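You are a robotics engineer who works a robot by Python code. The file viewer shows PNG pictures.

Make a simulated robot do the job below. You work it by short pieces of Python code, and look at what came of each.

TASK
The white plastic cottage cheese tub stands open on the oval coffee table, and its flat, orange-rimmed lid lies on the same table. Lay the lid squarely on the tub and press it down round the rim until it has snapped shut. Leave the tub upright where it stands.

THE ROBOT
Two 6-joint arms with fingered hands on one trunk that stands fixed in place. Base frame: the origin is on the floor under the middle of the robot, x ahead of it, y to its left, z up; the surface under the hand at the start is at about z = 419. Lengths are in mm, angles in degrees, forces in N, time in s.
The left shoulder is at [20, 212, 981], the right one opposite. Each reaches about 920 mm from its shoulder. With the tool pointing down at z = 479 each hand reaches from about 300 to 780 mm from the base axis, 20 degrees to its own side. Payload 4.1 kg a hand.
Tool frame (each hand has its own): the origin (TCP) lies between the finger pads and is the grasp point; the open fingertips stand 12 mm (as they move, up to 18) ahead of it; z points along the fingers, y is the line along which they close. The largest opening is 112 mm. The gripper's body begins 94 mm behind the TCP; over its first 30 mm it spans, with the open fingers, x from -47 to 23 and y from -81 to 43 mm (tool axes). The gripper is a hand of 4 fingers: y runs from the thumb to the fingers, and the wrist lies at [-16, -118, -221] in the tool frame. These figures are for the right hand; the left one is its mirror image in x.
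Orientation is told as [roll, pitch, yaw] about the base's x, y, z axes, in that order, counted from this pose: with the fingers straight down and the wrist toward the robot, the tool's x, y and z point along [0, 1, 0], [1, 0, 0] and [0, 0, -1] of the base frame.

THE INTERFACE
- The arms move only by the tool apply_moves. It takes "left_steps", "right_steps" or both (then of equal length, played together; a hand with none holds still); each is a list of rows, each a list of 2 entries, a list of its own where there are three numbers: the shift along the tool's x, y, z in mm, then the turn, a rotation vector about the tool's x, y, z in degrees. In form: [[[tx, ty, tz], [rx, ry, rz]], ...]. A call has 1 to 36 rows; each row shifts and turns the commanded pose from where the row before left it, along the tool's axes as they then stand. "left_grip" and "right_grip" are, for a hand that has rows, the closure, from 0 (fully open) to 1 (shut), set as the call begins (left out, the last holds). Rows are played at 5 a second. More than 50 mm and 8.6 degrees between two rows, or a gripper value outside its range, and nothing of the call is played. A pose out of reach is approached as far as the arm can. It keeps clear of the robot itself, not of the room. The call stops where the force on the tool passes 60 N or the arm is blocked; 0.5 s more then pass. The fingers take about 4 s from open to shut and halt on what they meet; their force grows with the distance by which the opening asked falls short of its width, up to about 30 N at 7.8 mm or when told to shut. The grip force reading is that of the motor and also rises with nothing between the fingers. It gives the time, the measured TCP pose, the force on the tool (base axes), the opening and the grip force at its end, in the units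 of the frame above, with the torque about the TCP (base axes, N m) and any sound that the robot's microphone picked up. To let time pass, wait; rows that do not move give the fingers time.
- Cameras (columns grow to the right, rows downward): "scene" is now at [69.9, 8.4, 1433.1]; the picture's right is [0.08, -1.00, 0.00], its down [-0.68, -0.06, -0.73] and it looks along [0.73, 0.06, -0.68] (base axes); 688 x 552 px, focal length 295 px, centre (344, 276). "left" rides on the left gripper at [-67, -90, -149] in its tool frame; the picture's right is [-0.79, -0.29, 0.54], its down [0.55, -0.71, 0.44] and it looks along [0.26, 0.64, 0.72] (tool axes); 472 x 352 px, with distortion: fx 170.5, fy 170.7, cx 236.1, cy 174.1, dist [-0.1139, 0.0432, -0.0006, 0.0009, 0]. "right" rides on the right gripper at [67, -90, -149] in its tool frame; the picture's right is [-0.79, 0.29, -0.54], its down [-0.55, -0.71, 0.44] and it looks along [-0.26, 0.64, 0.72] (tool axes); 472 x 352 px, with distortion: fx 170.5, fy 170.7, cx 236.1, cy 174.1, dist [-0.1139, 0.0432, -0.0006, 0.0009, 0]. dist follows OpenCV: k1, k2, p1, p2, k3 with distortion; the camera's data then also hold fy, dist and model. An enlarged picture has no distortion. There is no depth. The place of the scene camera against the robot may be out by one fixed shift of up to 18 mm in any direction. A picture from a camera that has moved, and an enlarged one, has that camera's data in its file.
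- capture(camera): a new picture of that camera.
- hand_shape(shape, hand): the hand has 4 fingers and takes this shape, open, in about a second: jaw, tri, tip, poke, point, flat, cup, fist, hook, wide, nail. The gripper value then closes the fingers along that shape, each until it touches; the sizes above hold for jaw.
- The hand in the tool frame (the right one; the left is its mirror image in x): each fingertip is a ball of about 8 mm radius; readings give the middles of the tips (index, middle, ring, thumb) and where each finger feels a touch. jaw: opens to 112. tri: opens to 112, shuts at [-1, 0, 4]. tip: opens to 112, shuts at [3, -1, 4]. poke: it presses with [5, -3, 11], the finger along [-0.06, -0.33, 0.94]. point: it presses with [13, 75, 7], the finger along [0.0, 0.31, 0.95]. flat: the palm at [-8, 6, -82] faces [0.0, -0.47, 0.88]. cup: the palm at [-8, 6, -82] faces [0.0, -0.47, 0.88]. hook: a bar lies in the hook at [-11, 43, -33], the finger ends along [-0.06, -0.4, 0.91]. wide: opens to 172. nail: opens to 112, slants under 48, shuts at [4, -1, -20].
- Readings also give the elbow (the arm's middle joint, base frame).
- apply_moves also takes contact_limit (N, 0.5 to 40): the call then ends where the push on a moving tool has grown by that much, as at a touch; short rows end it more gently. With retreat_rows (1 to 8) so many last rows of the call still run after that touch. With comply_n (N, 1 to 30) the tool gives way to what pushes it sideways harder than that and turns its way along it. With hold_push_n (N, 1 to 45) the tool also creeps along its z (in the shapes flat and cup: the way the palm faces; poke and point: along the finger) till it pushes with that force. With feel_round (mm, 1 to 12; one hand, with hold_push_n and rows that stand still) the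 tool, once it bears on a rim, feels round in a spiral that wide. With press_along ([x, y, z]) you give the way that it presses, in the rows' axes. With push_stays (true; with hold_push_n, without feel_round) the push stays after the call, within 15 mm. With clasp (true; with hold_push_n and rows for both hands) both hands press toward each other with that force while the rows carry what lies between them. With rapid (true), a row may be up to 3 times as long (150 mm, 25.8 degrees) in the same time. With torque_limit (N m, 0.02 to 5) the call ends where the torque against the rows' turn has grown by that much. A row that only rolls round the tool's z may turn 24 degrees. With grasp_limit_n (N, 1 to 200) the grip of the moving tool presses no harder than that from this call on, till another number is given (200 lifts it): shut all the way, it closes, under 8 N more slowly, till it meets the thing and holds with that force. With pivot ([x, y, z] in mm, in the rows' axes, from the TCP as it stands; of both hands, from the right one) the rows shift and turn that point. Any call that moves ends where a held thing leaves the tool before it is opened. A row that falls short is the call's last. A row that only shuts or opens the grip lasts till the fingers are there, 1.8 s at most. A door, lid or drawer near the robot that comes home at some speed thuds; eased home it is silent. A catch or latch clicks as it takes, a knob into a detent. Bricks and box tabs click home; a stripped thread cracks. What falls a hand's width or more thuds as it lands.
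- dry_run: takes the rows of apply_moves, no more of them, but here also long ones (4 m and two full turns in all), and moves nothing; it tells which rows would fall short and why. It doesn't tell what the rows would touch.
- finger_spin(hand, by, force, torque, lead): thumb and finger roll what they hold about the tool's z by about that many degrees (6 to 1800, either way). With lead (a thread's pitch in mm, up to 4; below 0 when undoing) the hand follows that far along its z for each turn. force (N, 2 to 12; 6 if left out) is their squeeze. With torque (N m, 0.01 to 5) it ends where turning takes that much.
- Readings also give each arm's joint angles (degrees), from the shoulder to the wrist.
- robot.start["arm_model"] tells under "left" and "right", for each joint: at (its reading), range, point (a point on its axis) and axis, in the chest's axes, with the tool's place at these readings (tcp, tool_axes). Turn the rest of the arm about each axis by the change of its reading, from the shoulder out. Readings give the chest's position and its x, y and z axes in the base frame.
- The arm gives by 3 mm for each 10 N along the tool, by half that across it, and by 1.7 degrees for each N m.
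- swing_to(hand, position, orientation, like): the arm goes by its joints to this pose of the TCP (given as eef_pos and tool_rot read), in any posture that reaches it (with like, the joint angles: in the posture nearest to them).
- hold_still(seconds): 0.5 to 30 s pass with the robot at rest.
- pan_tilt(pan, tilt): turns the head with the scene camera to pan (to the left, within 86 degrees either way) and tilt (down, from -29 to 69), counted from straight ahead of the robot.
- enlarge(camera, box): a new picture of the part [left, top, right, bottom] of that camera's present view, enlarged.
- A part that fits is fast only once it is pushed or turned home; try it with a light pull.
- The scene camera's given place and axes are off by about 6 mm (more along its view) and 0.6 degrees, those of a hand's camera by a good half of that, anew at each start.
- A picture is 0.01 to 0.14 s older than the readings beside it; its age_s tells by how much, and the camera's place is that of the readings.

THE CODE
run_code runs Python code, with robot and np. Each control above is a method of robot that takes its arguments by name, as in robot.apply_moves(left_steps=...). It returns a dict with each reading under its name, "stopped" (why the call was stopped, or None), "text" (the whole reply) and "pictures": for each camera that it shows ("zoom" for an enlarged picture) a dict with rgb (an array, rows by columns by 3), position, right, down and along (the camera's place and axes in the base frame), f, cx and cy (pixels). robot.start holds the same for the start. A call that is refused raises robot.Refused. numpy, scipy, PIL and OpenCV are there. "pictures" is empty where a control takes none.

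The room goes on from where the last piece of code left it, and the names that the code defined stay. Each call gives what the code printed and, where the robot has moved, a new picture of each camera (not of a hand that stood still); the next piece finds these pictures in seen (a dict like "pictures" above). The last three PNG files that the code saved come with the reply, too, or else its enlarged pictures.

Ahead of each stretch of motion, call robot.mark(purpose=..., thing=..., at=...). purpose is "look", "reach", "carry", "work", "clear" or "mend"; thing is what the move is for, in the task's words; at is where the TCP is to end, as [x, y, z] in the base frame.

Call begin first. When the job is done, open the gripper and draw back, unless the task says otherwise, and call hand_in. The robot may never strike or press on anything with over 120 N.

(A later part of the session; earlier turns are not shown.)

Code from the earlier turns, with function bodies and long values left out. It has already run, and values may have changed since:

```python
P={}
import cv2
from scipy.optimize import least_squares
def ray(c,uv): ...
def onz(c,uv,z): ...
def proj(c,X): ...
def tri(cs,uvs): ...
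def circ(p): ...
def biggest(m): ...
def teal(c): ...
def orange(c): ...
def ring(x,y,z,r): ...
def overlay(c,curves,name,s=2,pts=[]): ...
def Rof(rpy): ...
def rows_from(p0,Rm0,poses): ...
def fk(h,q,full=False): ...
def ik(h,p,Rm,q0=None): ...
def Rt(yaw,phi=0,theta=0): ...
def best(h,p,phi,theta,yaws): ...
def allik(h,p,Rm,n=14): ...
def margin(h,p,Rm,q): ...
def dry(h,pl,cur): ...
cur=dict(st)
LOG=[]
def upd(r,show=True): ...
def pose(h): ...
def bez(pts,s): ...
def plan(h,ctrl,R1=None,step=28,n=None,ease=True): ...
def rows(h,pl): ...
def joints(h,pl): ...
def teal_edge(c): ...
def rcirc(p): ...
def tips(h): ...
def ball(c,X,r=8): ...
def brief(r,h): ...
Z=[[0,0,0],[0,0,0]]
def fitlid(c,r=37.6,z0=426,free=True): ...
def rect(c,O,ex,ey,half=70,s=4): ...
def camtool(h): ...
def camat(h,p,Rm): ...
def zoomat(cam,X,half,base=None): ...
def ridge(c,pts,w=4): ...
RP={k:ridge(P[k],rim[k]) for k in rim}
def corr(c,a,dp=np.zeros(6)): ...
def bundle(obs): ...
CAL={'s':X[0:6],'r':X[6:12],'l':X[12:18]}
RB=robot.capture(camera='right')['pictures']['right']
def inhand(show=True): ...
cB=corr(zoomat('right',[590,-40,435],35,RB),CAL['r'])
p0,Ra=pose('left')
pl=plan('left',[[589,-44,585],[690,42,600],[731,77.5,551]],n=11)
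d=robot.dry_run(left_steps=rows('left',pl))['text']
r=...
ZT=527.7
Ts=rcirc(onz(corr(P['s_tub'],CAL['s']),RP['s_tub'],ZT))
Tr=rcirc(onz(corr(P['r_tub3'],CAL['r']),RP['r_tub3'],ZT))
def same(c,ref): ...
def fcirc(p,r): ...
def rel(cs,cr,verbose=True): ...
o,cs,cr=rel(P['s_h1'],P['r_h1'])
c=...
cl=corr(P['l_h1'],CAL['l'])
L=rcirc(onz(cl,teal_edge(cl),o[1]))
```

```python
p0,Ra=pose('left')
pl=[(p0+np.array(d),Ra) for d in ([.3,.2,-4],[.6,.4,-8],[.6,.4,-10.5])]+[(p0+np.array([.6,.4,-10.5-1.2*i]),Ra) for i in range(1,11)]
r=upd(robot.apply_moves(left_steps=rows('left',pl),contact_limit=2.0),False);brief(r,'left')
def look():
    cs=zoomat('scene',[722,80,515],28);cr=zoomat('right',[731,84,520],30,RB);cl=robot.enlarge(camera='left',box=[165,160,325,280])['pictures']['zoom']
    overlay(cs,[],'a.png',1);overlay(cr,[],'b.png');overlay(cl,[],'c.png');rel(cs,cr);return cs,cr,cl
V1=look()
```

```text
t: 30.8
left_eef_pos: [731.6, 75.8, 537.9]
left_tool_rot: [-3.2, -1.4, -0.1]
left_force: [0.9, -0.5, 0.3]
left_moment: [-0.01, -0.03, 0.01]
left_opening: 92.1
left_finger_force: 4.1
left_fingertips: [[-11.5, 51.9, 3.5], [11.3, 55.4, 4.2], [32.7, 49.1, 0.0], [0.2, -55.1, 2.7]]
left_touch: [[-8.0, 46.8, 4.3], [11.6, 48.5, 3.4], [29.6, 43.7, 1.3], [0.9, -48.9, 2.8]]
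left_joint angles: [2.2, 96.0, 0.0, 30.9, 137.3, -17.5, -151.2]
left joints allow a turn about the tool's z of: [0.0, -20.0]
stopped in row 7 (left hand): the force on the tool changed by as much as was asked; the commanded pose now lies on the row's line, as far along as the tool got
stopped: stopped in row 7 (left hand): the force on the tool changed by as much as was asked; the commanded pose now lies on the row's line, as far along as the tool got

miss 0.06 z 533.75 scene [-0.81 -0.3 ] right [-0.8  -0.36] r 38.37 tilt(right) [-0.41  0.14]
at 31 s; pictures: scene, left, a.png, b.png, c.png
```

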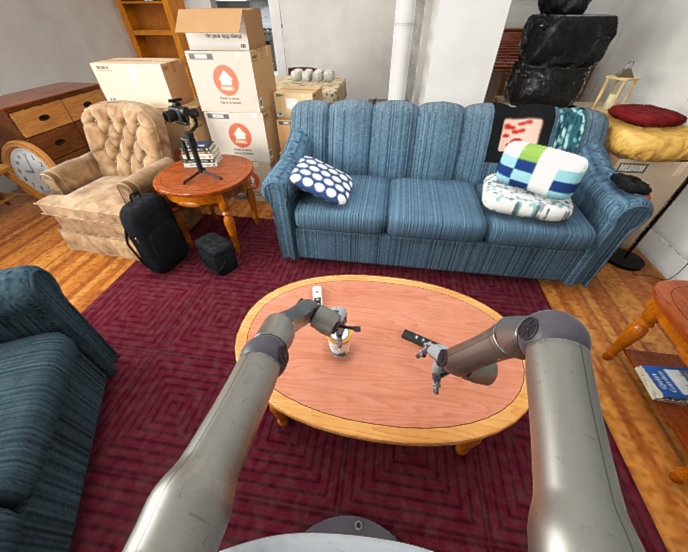

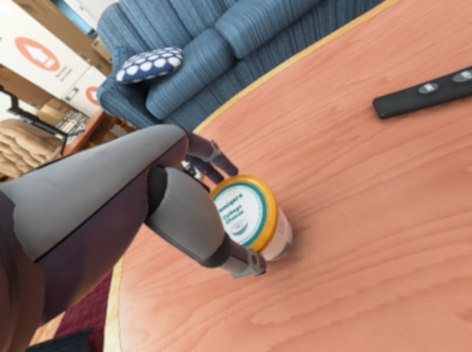

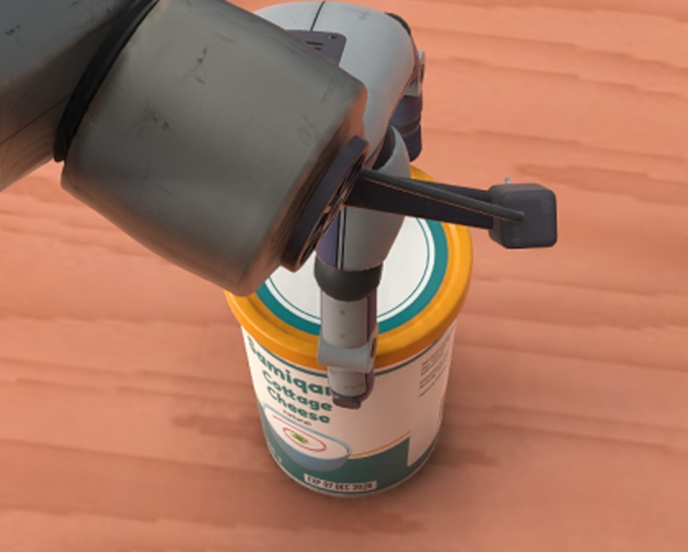

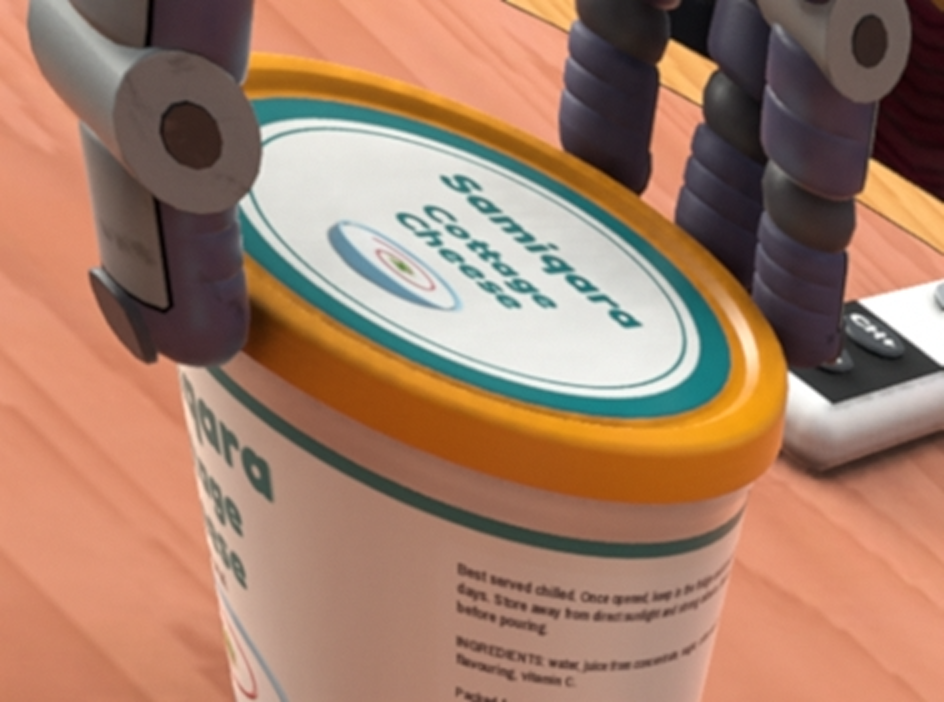

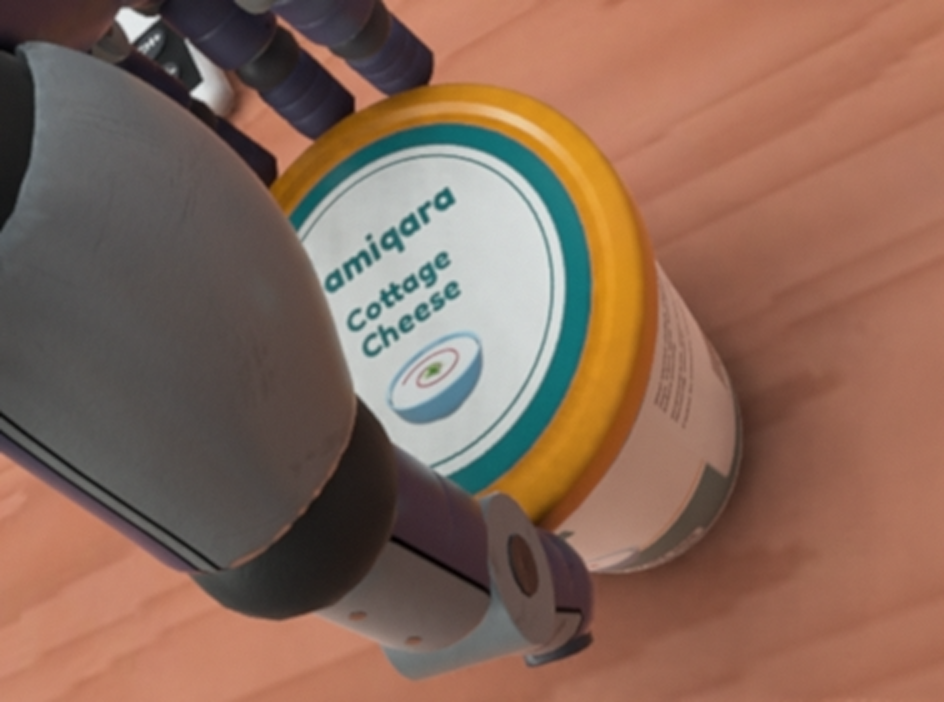

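```python
p0,Ra=pose('left')
r=upd(robot.apply_moves(left_steps=rows('left',[(p0+[.8,.3,0],Ra)])+[Z]*5,hold_push_n=3),False);brief(r,'left')
V2=look()
```

```text
t: 32.2
left_eef_pos: [733.3, 76.9, 534.7]
left_tool_rot: [-3.2, -1.4, -0.1]
left_force: [0.1, 0.5, 1.9]
left_mean force: [0.29, 0.15, 1.42]
left_moment: [-0.02, 0.07, 0.01]
left_opening: 92.0
left_finger_force: 3.8
left_fingertips: [[-11.5, 51.9, 3.5], [11.3, 55.4, 4.2], [32.7, 49.1, 0.0], [0.2, -55.1, 2.7]]
left_touch: [[-7.9, 47.6, 2.6], [12.0, 48.5, 3.8], [30.2, 43.5, 1.4], [0.8, -49.1, 2.3]]
left_joint angles: [2.4, 96.8, 0.0, 29.7, 138.3, -17.7, -152.3]
left joints allow a turn about the tool's z of: [0.0, -20.0]
stopped: None

miss 0.17 z 531.00 scene [-0.35 -0.33] right [-0.4  -0.49] r 37.84 tilt(right) [0.3  0.21]
at 32 s; pictures: scene, left, a.png, b.png, c.png
```

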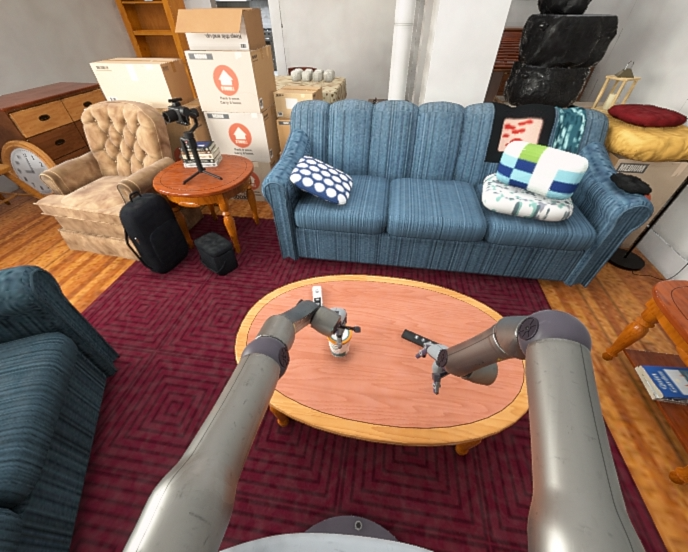

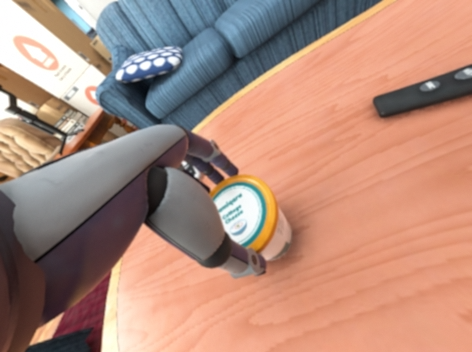

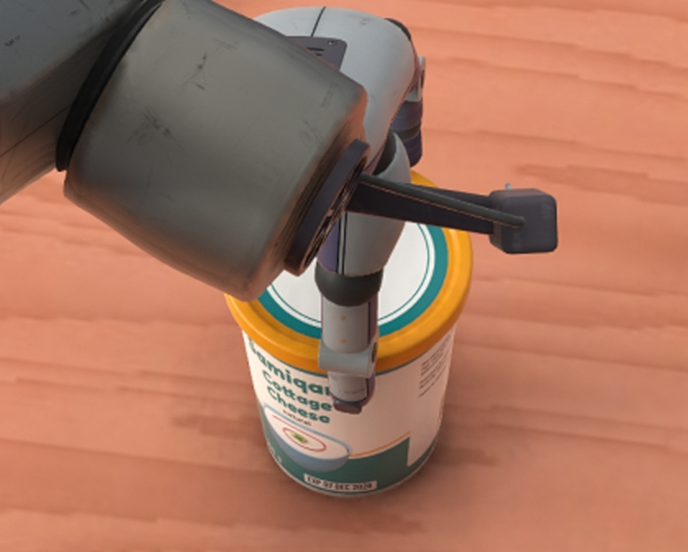

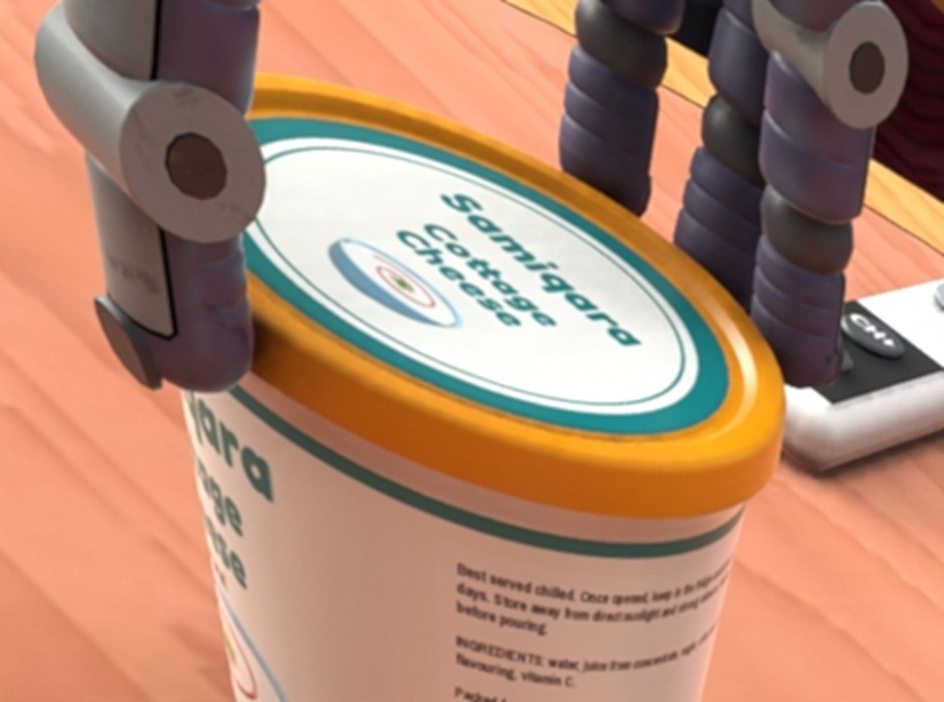

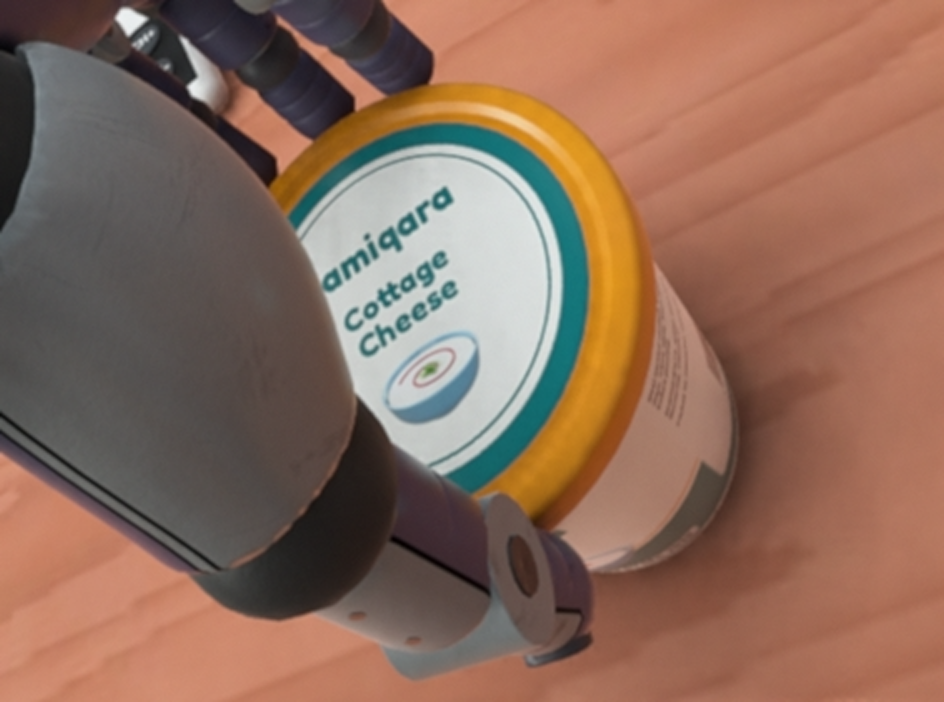

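```python
robot.mark(purpose='reach',thing='rim of the lid',at=[732.5,81,553])
p0,Ra=pose('left')
r=upd(robot.apply_moves(left_steps=[Z,Z]+rows('left',plan('left',[p0+[0,0,17]],n=3)),left_grip=0.04,grasp_limit_n=200),False);brief(r,'left')
r=upd(robot.apply_moves(left_steps=rows('left',plan('left',[[732.5,81,554]],Rt(0,-1,-1.2),n=7)),left_grip=0.43),False);brief(r,'left');print(tips('left'))
V3=look()
```

```text
t: 34.4
left_eef_pos: [731.4, 75.3, 549.1]
left_tool_rot: [-3.0, -1.5, 0.0]
left_force: [0.2, -0.6, -0.7]
left_moment: [0.01, -0.03, 0.0]
left_opening: 104.2
left_finger_force: 0.0
left_fingertips: [[-12.1, 59.5, 3.3], [11.8, 61.3, 4.9], [34.5, 62.1, -0.1], [0.7, -62.5, 3.1]]
left_joint angles: [1.6, 93.8, 0.0, 33.6, 135.5, -17.4, -148.9]
left joints allow a turn about the tool's z of: [0.0, -30.0]
heard: snap
stopped: None

t: 36.0
left_eef_pos: [733.8, 82.0, 553.5]
left_tool_rot: [-1.2, -1.2, 0.0]
left_force: [-0.1, 0.2, -0.6]
left_moment: [-0.02, 0.01, -0.02]
left_opening: 63.2
left_finger_force: 0.1
left_fingertips: [[-10.4, 39.7, 4.7], [11.2, 38.7, 4.2], [32.4, 39.9, 1.4], [-0.5, -40.5, 3.1]]
left_joint angles: [1.1, 93.4, 0.0, 33.1, 133.1, -19.4, -147.7]
left joints allow a turn about the tool's z of: [0.0, -30.0]
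stopped: None

[[773.59  71.5  549.85]
 [772.58  93.11 549.88]
 [773.73 114.36 552.26]
 [693.37  81.44 549.56]]
miss 0.12 z 531.00 scene [-0.28 -0.29] right [-0.38 -0.36] r 37.8 tilt(right) [0.37 0.26]
at 36 s; pictures: scene, left, a.png, b.png, c.png
```

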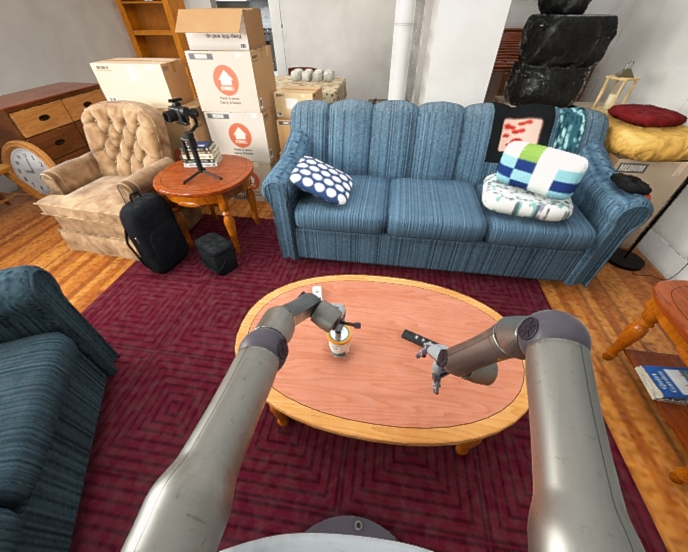

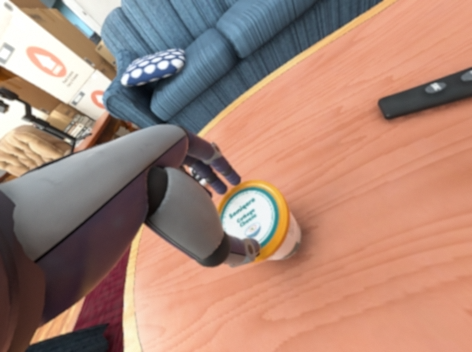

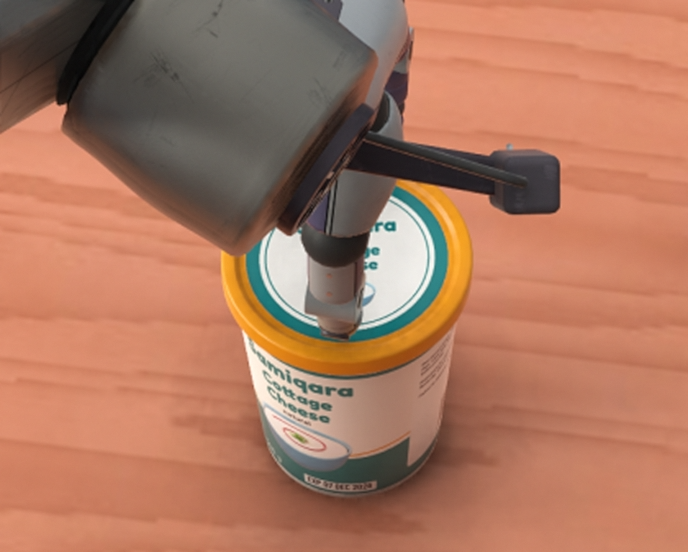

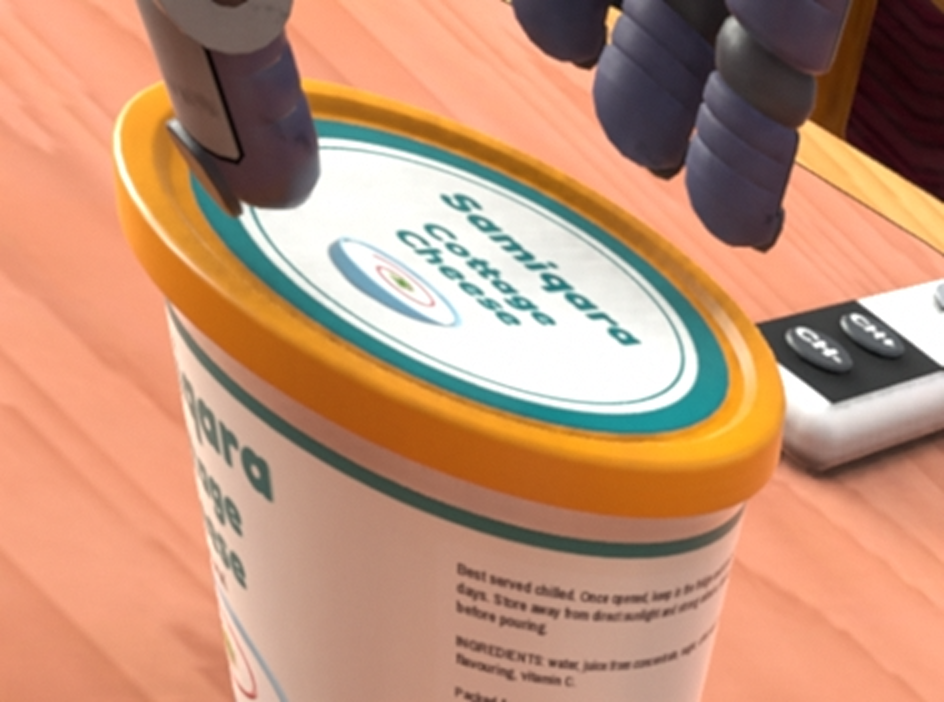

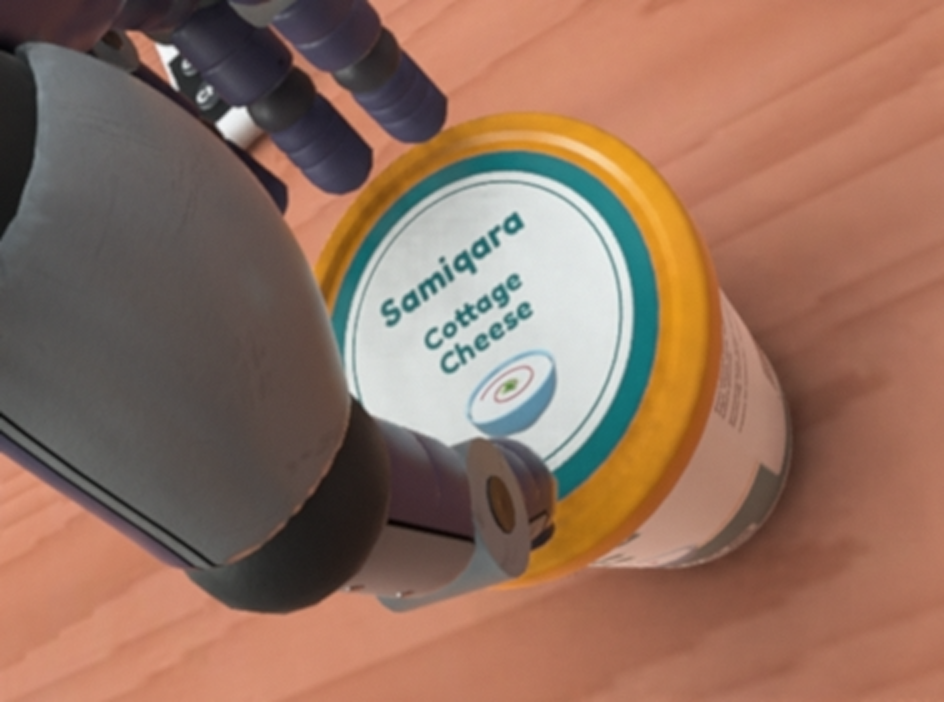

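```python
robot.mark(purpose='work',thing='rim of the lid',at=[732,82,541])
p0,Ra=pose('left')
r=upd(robot.apply_moves(left_steps=rows('left',[(p0+[-1,0,-1.5],Rt(0,-.3,-.8)),(p0+[-1.5,0,-2.5],Rt(0,0,-.6))])+[Z]*11,hold_push_n=28),False);brief(r,'left');print(tips('left'))
V4=look()
```

```text
t: 39.1
left_eef_pos: [736.6, 81.1, 545.9]
left_tool_rot: [-0.3, -0.1, 0.1]
left_force: [-2.3, -0.8, 25.4]
left_mean force: [-3.13, 0.31, 25.9]
left_moment: [-0.11, 0.53, 0.0]
left_opening: 63.5
left_finger_force: 1.2
left_fingertips: [[-9.0, 37.3, 4.6], [11.1, 36.6, 3.0], [32.4, 39.9, 1.4], [-0.2, -43.6, 2.6]]
left_touch: [[-14.3, 40.7, 11.7], [12.9, 40.3, 12.4], -, [-4.0, -49.0, 11.9]]
left_joint angles: [1.5, 97.2, 0.0, 25.9, 139.2, -22.9, -154.8]
left joints allow a turn about the tool's z of: [0.0, -20.0]
stopped: None

[[773.92  72.14 541.41]
 [773.19  92.25 542.91]
 [776.45 113.56 544.4 ]
 [693.01  80.81 543.22]]
miss 0.18 z 530.25 scene [ 0.3  -0.25] right [ 0.47 -0.18] r 37.85 tilt(right) [0.36 0.23]
at 39 s; pictures: scene, left, a.png, b.png, c.png
```

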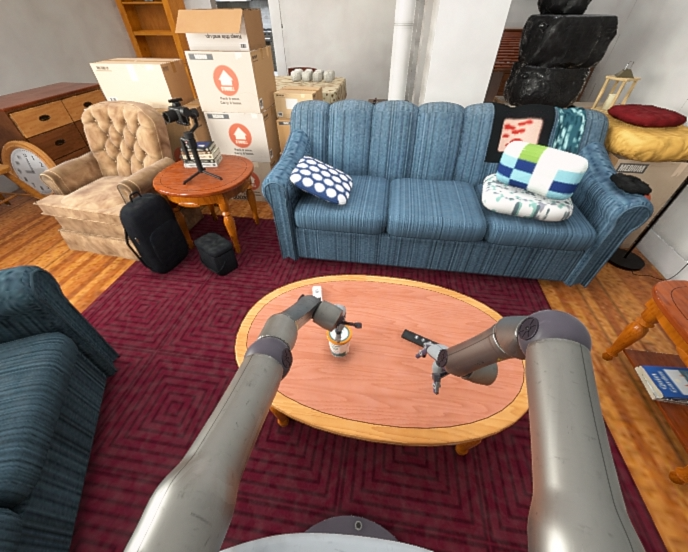

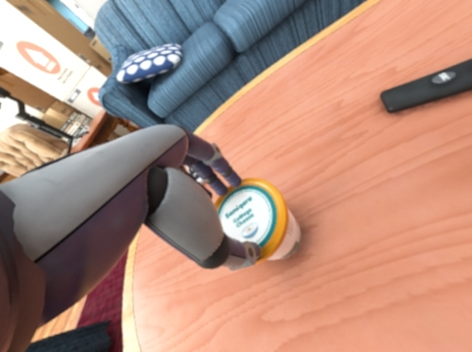

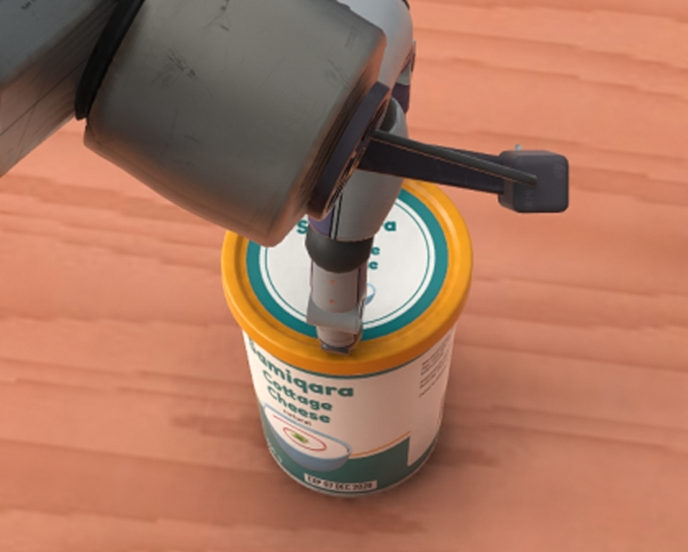

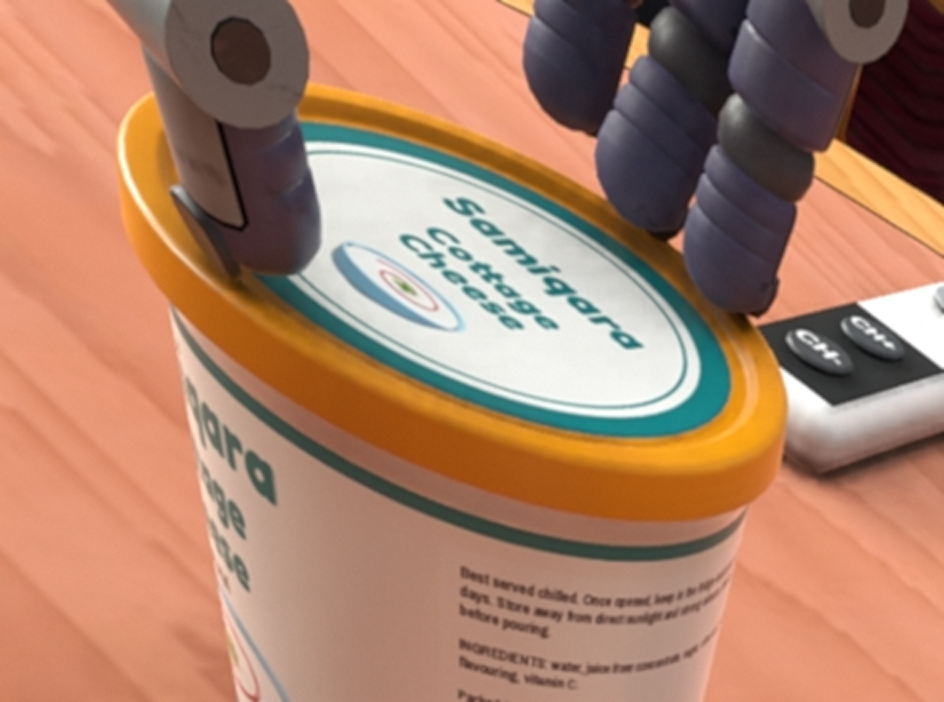

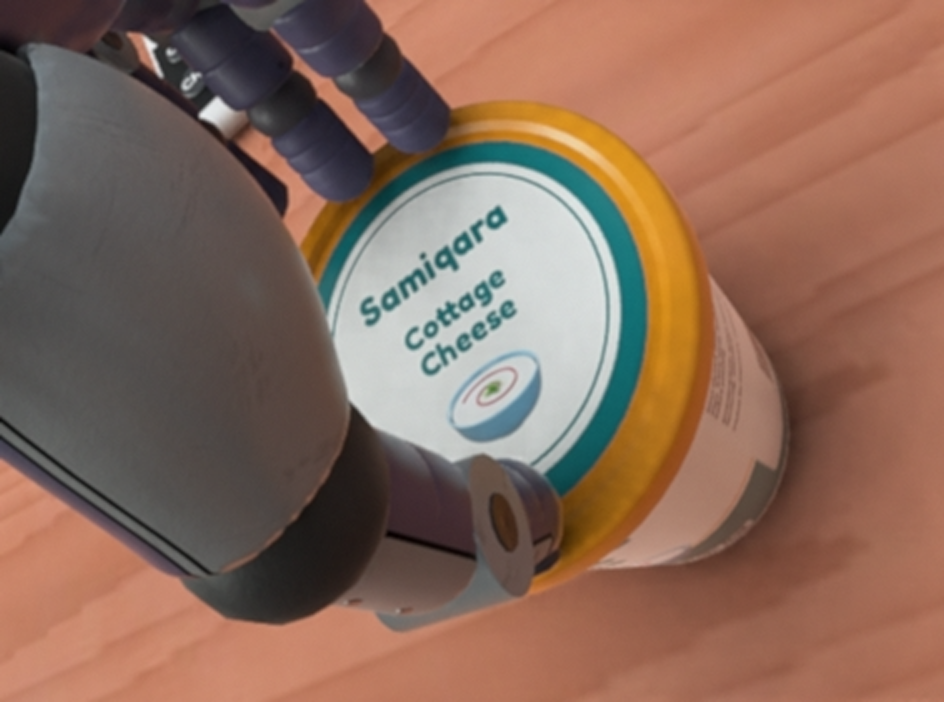

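```python
r=upd(robot.apply_moves(left_steps=[Z]*7,hold_push_n=43),False);brief(r,'left');print(tips('left'))
V5=look()
```

```text
t: 40.7
left_eef_pos: [740.5, 81.0, 544.5]
left_tool_rot: [-0.5, -0.2, 0.2]
left_force: [-5.8, 1.5, 43.8]
left_mean force: [-5.21, 0.71, 40.43]
left_moment: [-0.09, 0.91, 0.01]
left_opening: 62.9
left_finger_force: 0.4
left_fingertips: [[-9.5, 33.8, 3.7], [10.3, 34.1, 2.9], [32.4, 39.9, 1.4], [1.6, -47.2, 2.7]]
left_touch: [[-12.6, 36.8, 11.9], [13.2, 35.9, 12.1], -, [-2.5, -51.8, 11.3]]
left_joint angles: [1.7, 98.7, 0.0, 22.8, 141.9, -24.0, -157.6]
left joints allow a turn about the tool's z of: [0.0, -10.0]
stopped: None

[[774.35  71.59 541.  ]
 [774.57  91.39 541.63]
 [780.29 113.53 542.96]
 [693.3   82.41 541.62]]
miss 0.07 z 530.00 scene [ 0.62 -0.3 ] right [ 0.69 -0.29] r 37.81 tilt(right) [0.39 0.27]
at 41 s; pictures: scene, left, a.png, b.png, c.png
```

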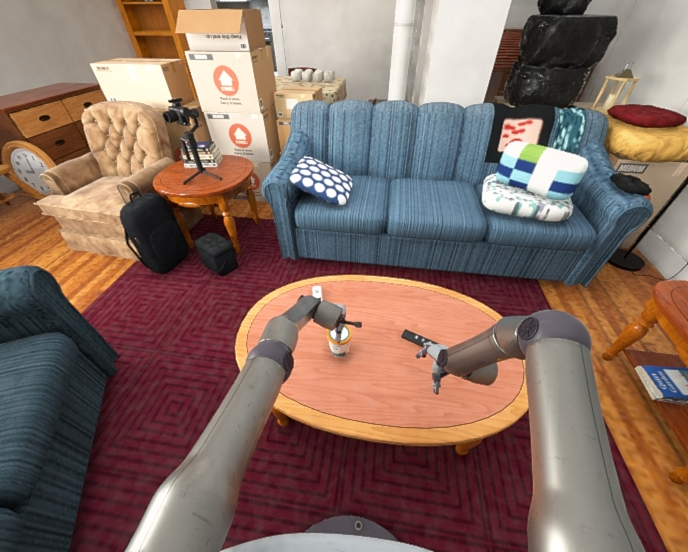

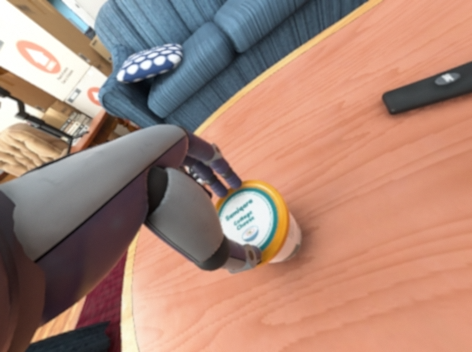

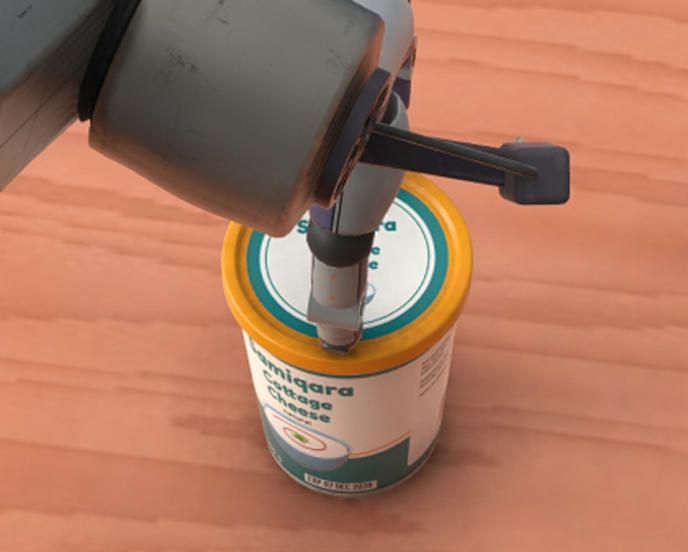

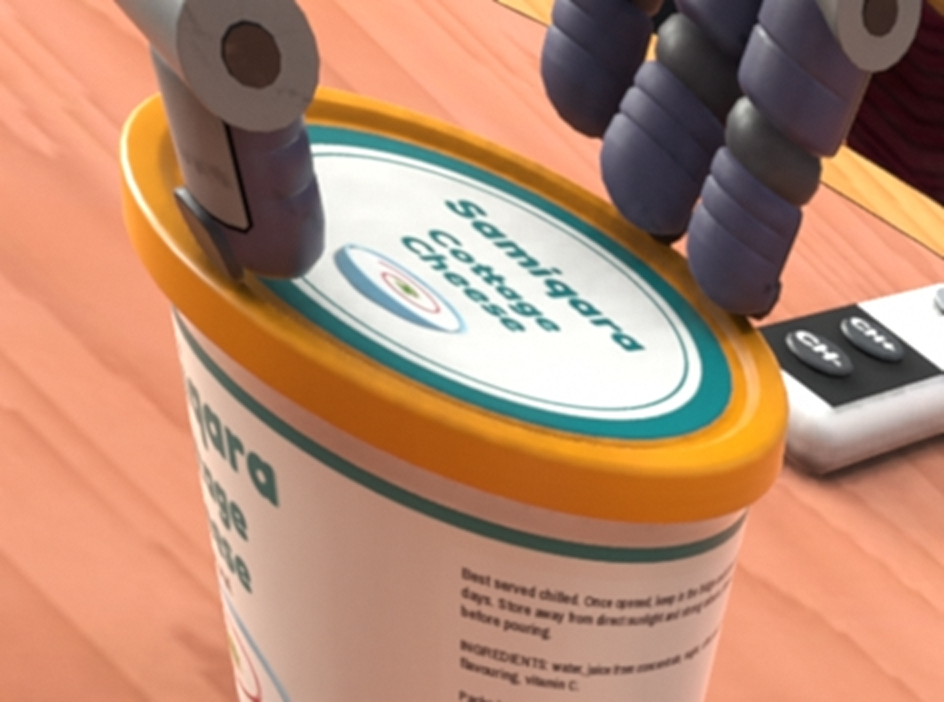

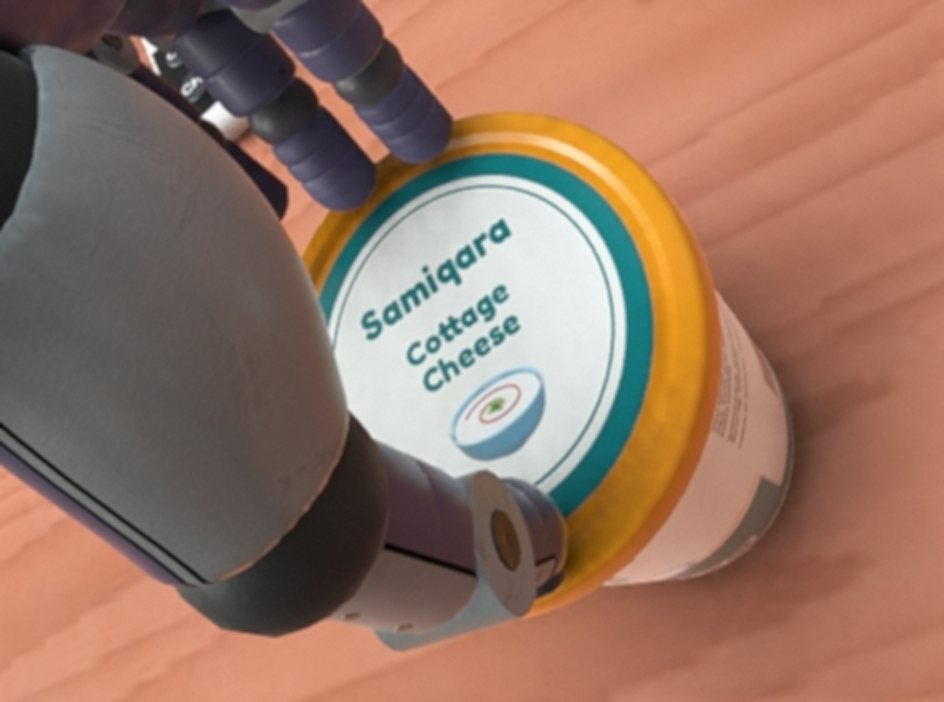

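```python
def shift(a,b,box):
    x0,y0,x1,y1=[int(v/2) for v in box];g=lambda c:cv2.resize(cv2.cvtColor(c['rgb'],cv2.COLOR_RGB2GRAY),None,fx=8,fy=8,interpolation=cv2.INTER_CUBIC)
    A,B=g(a),g(b);m=14
    res=cv2.matchTemplate(B[(y0-m)*8:(y1+m)*8,(x0-m)*8:(x1+m)*8],A[y0*8:y1*8,x0*8:x1*8],cv2.TM_CCOEFF_NORMED);_,v,_,l=cv2.minMaxLoc(res);return np.array(l)/8-m
c=corr(V3[1],CAL['r']);print('px per mm down',proj(c,np.array([731,84,530.]))-proj(c,np.array([731,84,531.])))
for n,V in zip('12345',(V1,V2,V3,V4,V5)):
    print(n,'lid',shift(V3[1],V[1],(380,190,640,350)),'tub',shift(V3[1],V[1],(450,560,680,660)))
print([ (i,[l for l in r['text'].split('\n') if 'heard' in l]) for i,r in enumerate(LOG) if 'heard' in r['text']])
print(dry('left',[([732,81,556],Rt(0,0,-.6)),([732,47,553],Rt(0,0,-.6)),([732,47,535],Rt(0,0,-.6)),([732,47,556],Rt(0,0,-.6)),([732,114,556],Rt(4,0,-.6)),([732,114,535],Rt(4,0,-.6))],cur))
for p,Rm in (([732,47,538],Rt(0,0,-.6)),([732,47,538],Rt(-3,0,-.6)),([732,47,538],Rt(-3,4,-2)),([732,114,538],Rt(4,-3,-.6))):
    q,e=ik('left',np.array(p,float),Rm,cur['left_joint angles']);print(p,round(e,1),np.round(q),margin('left',p,Rm,q))
```

```text
px per mm down [[-0.09  3.31]]
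1 lid [ 0.25 -8.88] tub [0.12 0.12]
2 lid [0.12 0.25] tub [0. 0.]
3 lid [0. 0.] tub [0. 0.]
4 lid [1.38 2.  ] tub [1.5 1.5]
5 lid [2.12 3.  ] tub [2.   2.12]
[(16, ['heard: snap'])]
every row is in reach
left fingertips at the last pose, as now bent (base frame): [[758.0, 108.0, 507.0], [757.0, 128.0, 508.0], [761.0, 150.0, 510.0], [677.0, 113.0, 507.0]]
[732, 47, 538] 0.0 [  -2.  101.    0.   21.  137.  -25. -151.] 8
[732, 47, 538] 0.0 [  -1.  100.    0.   23.  141.  -23. -157.] 8
[732, 47, 538] 0.0 [  -3.  100.    0.   22.  131.  -25. -149.] 8
[732, 114, 538] 0.0 [   5.   94.    0.   33.  134.  -18. -147.] 22
at 41 s; pictures: scene
```

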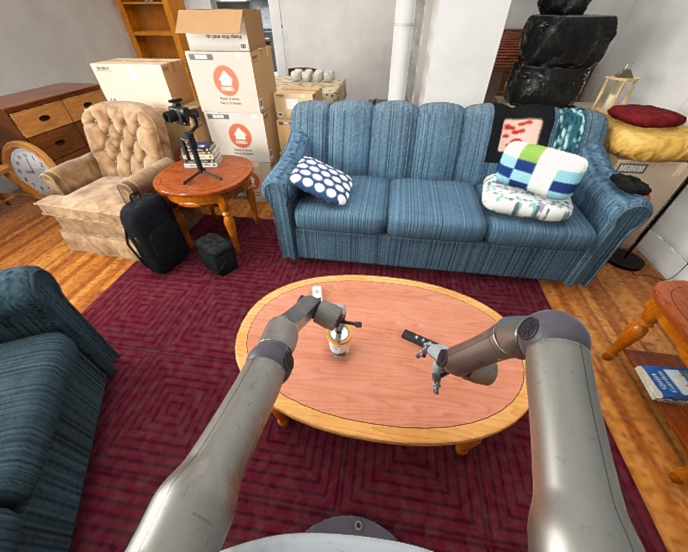

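```python
import re,ast
def cmdpos(h):
    t=robot.dry_run(**{h+'_steps':[Z]})['text'];F=np.array(ast.literal_eval(t.split('(base frame):')[1].strip().split('\n')[0]))
    return pose(h)[0]+(F-tips(h)).mean(0)
pc=cmdpos('left');print(pc)
robot.mark(purpose='reach',thing='rim of the lid',at=[732,50,551])
up=551-pc[2]
r=upd(robot.apply_moves(left_steps=[[[0,0,-up*f],[0,0,0]] for f in (.3,.4,.3)]),False);brief(r,'left');print(cmdpos('left'))
if pose('left')[0][2]>548.5 and cur['left_force'][2]<2:
    r=upd(robot.apply_moves(left_steps=rows('left',plan('left',[[732,66,555],[732,50,552]],Rt(-1,0,-.8),n=8)),left_grip=0.86),False);brief(r,'left');print(tips('left'))
V6=look()
print('lid',shift(V3[1],V6[1],(380,190,640,350)),'tub',shift(V3[1],V6[1],(450,560,680,660)))
```

```text
[732.12  82.02 519.7 ]
t: 41.7
left_eef_pos: [730.4, 84.1, 551.5]
left_tool_rot: [0.0, -0.2, 0.0]
left_force: [-0.9, 0.0, -0.2]
left_moment: [-0.01, 0.0, 0.0]
left_opening: 63.6
left_finger_force: 0.1
left_fingertips: [[-10.3, 38.8, 4.2], [11.5, 38.9, 3.3], [32.4, 39.9, 1.4], [0.5, -40.5, 3.1]]
left_joint angles: [0.8, 94.2, 0.0, 31.6, 133.5, -21.4, -148.7]
left joints allow a turn about the tool's z of: [0.0, -20.0]
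stopped: None

[731.96  81.72 550.68]
t: 43.6
left_eef_pos: [733.8, 46.7, 551.6]
left_tool_rot: [0.1, -1.1, -1.0]
left_force: [-0.8, 0.0, -0.7]
left_moment: [0.0, -0.02, -0.02]
left_opening: 15.4
left_finger_force: 0.1
left_fingertips: [[-7.7, 16.0, 4.3], [10.4, 16.4, 4.4], [29.9, 17.3, 0.8], [0.4, -16.7, 3.4]]
left_joint angles: [-2.1, 97.6, 0.0, 26.2, 134.6, -23.4, -148.8]
left joints allow a turn about the tool's z of: [0.0, -20.0]
stopped: None

[[749.74  38.73 547.59]
 [750.46  56.82 547.53]
 [751.63  76.29 551.18]
 [717.18  47.4  547.88]]
miss 0.32 z 531.00 scene [-0.08 -0.11] right [-0.27  0.14] r 38.0 tilt(right) [0.39 0.26]
lid [ 0.12 -0.38] tub [ 0.88 -0.25]
at 44 s; pictures: scene, left, a.png, b.png, c.png
```

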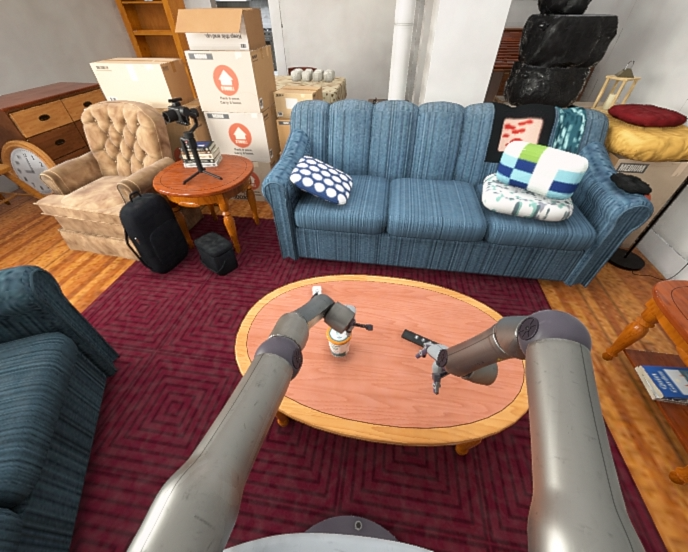

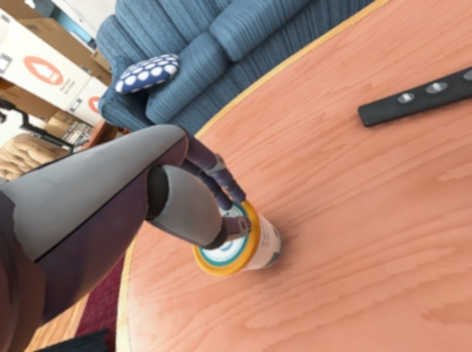

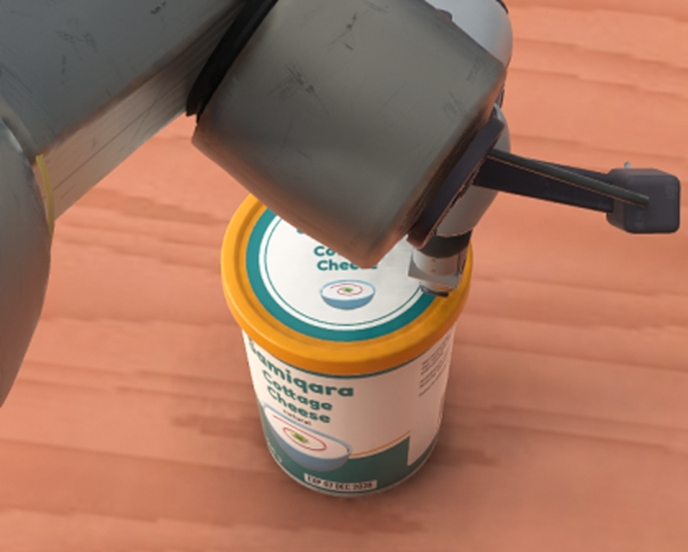

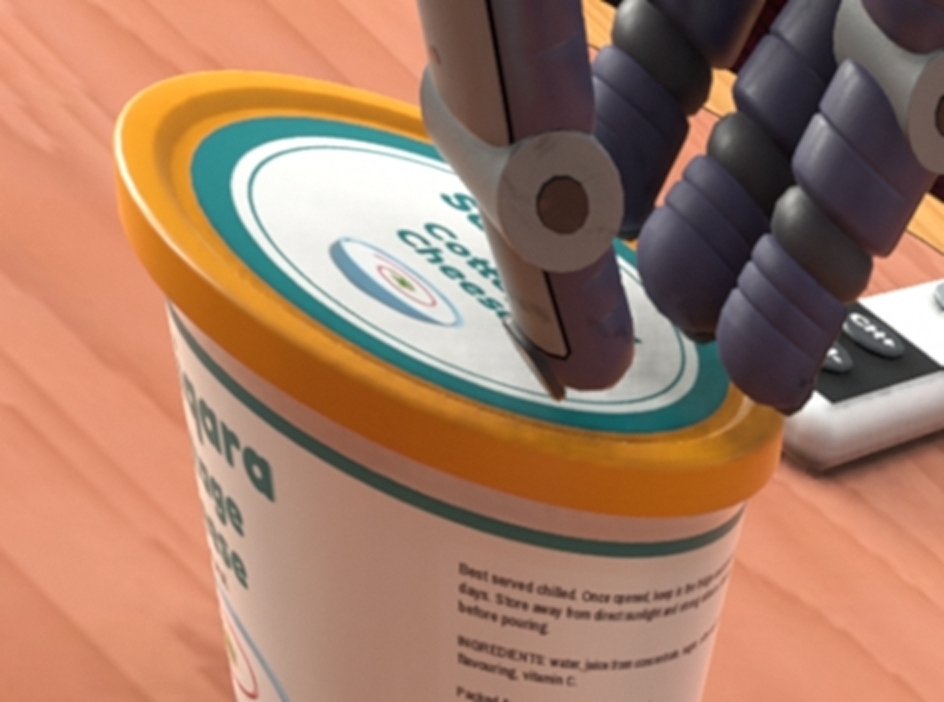

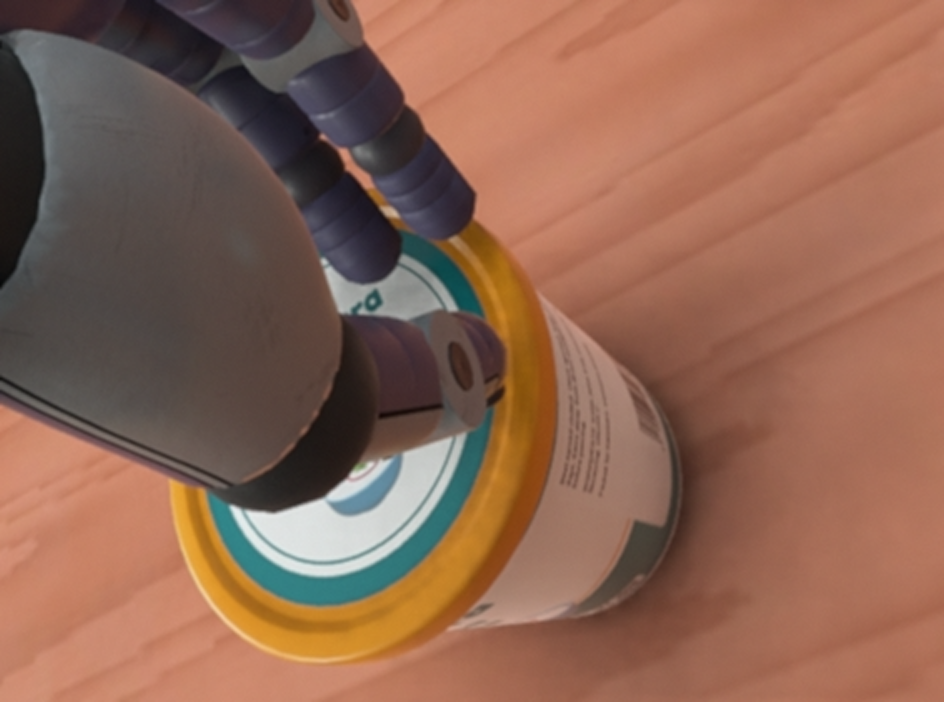

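```python
def usecmd(h):
    cur[h+'_eef_pos']=list(cmdpos(h));return pose(h)
robot.mark(purpose='work',thing='rim of the lid',at=[729,54,545])
p0,Ra=usecmd('left');print(p0)
r=upd(robot.apply_moves(left_steps=rows('left',plan('left',[[729,54,547.5]],n=2))),False)
r=upd(robot.apply_moves(left_steps=[Z]*7,hold_push_n=22),False);brief(r,'left');print(tips('left'))
V7=look()
print('lid',shift(V3[1],V7[1],(200,150,420,330)),'tub',shift(V3[1],V7[1],(450,560,680,660)))
```

```text
[733.8   47.64 551.05]
t: 46.1
left_eef_pos: [731.2, 52.5, 545.8]
left_tool_rot: [-0.3, -1.0, -0.8]
left_force: [-3.5, 0.4, 22.3]
left_mean force: [-3.12, 0.08, 18.21]
left_moment: [-0.08, 0.49, -0.01]
left_opening: 16.5
left_finger_force: 0.0
left_fingertips: [[-7.7, 16.0, 4.3], [10.4, 16.4, 4.4], [29.9, 17.3, 0.8], [0.4, -16.4, 3.5]]
left_touch: [-, -, -, [-4.2, -19.9, 13.5]]
left_joint angles: [-1.2, 97.5, 0.0, 26.9, 135.0, -22.5, -149.4]
left joints allow a turn about the tool's z of: [0.0, -20.0]
stopped: None

[[747.16  44.55 541.82]
 [747.82  62.65 541.63]
 [748.93  82.15 545.15]
 [714.87  53.11 542.01]]
miss 0.25 z 530.75 scene [ 1.07 -0.42] right [ 0.84 -0.54] r 38.16 tilt(right) [ 0.38 -0.01]
lid [-10.5  -10.25] tub [6.88 1.5 ]
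at 46 s; pictures: scene, left, a.png, b.png, c.png
```

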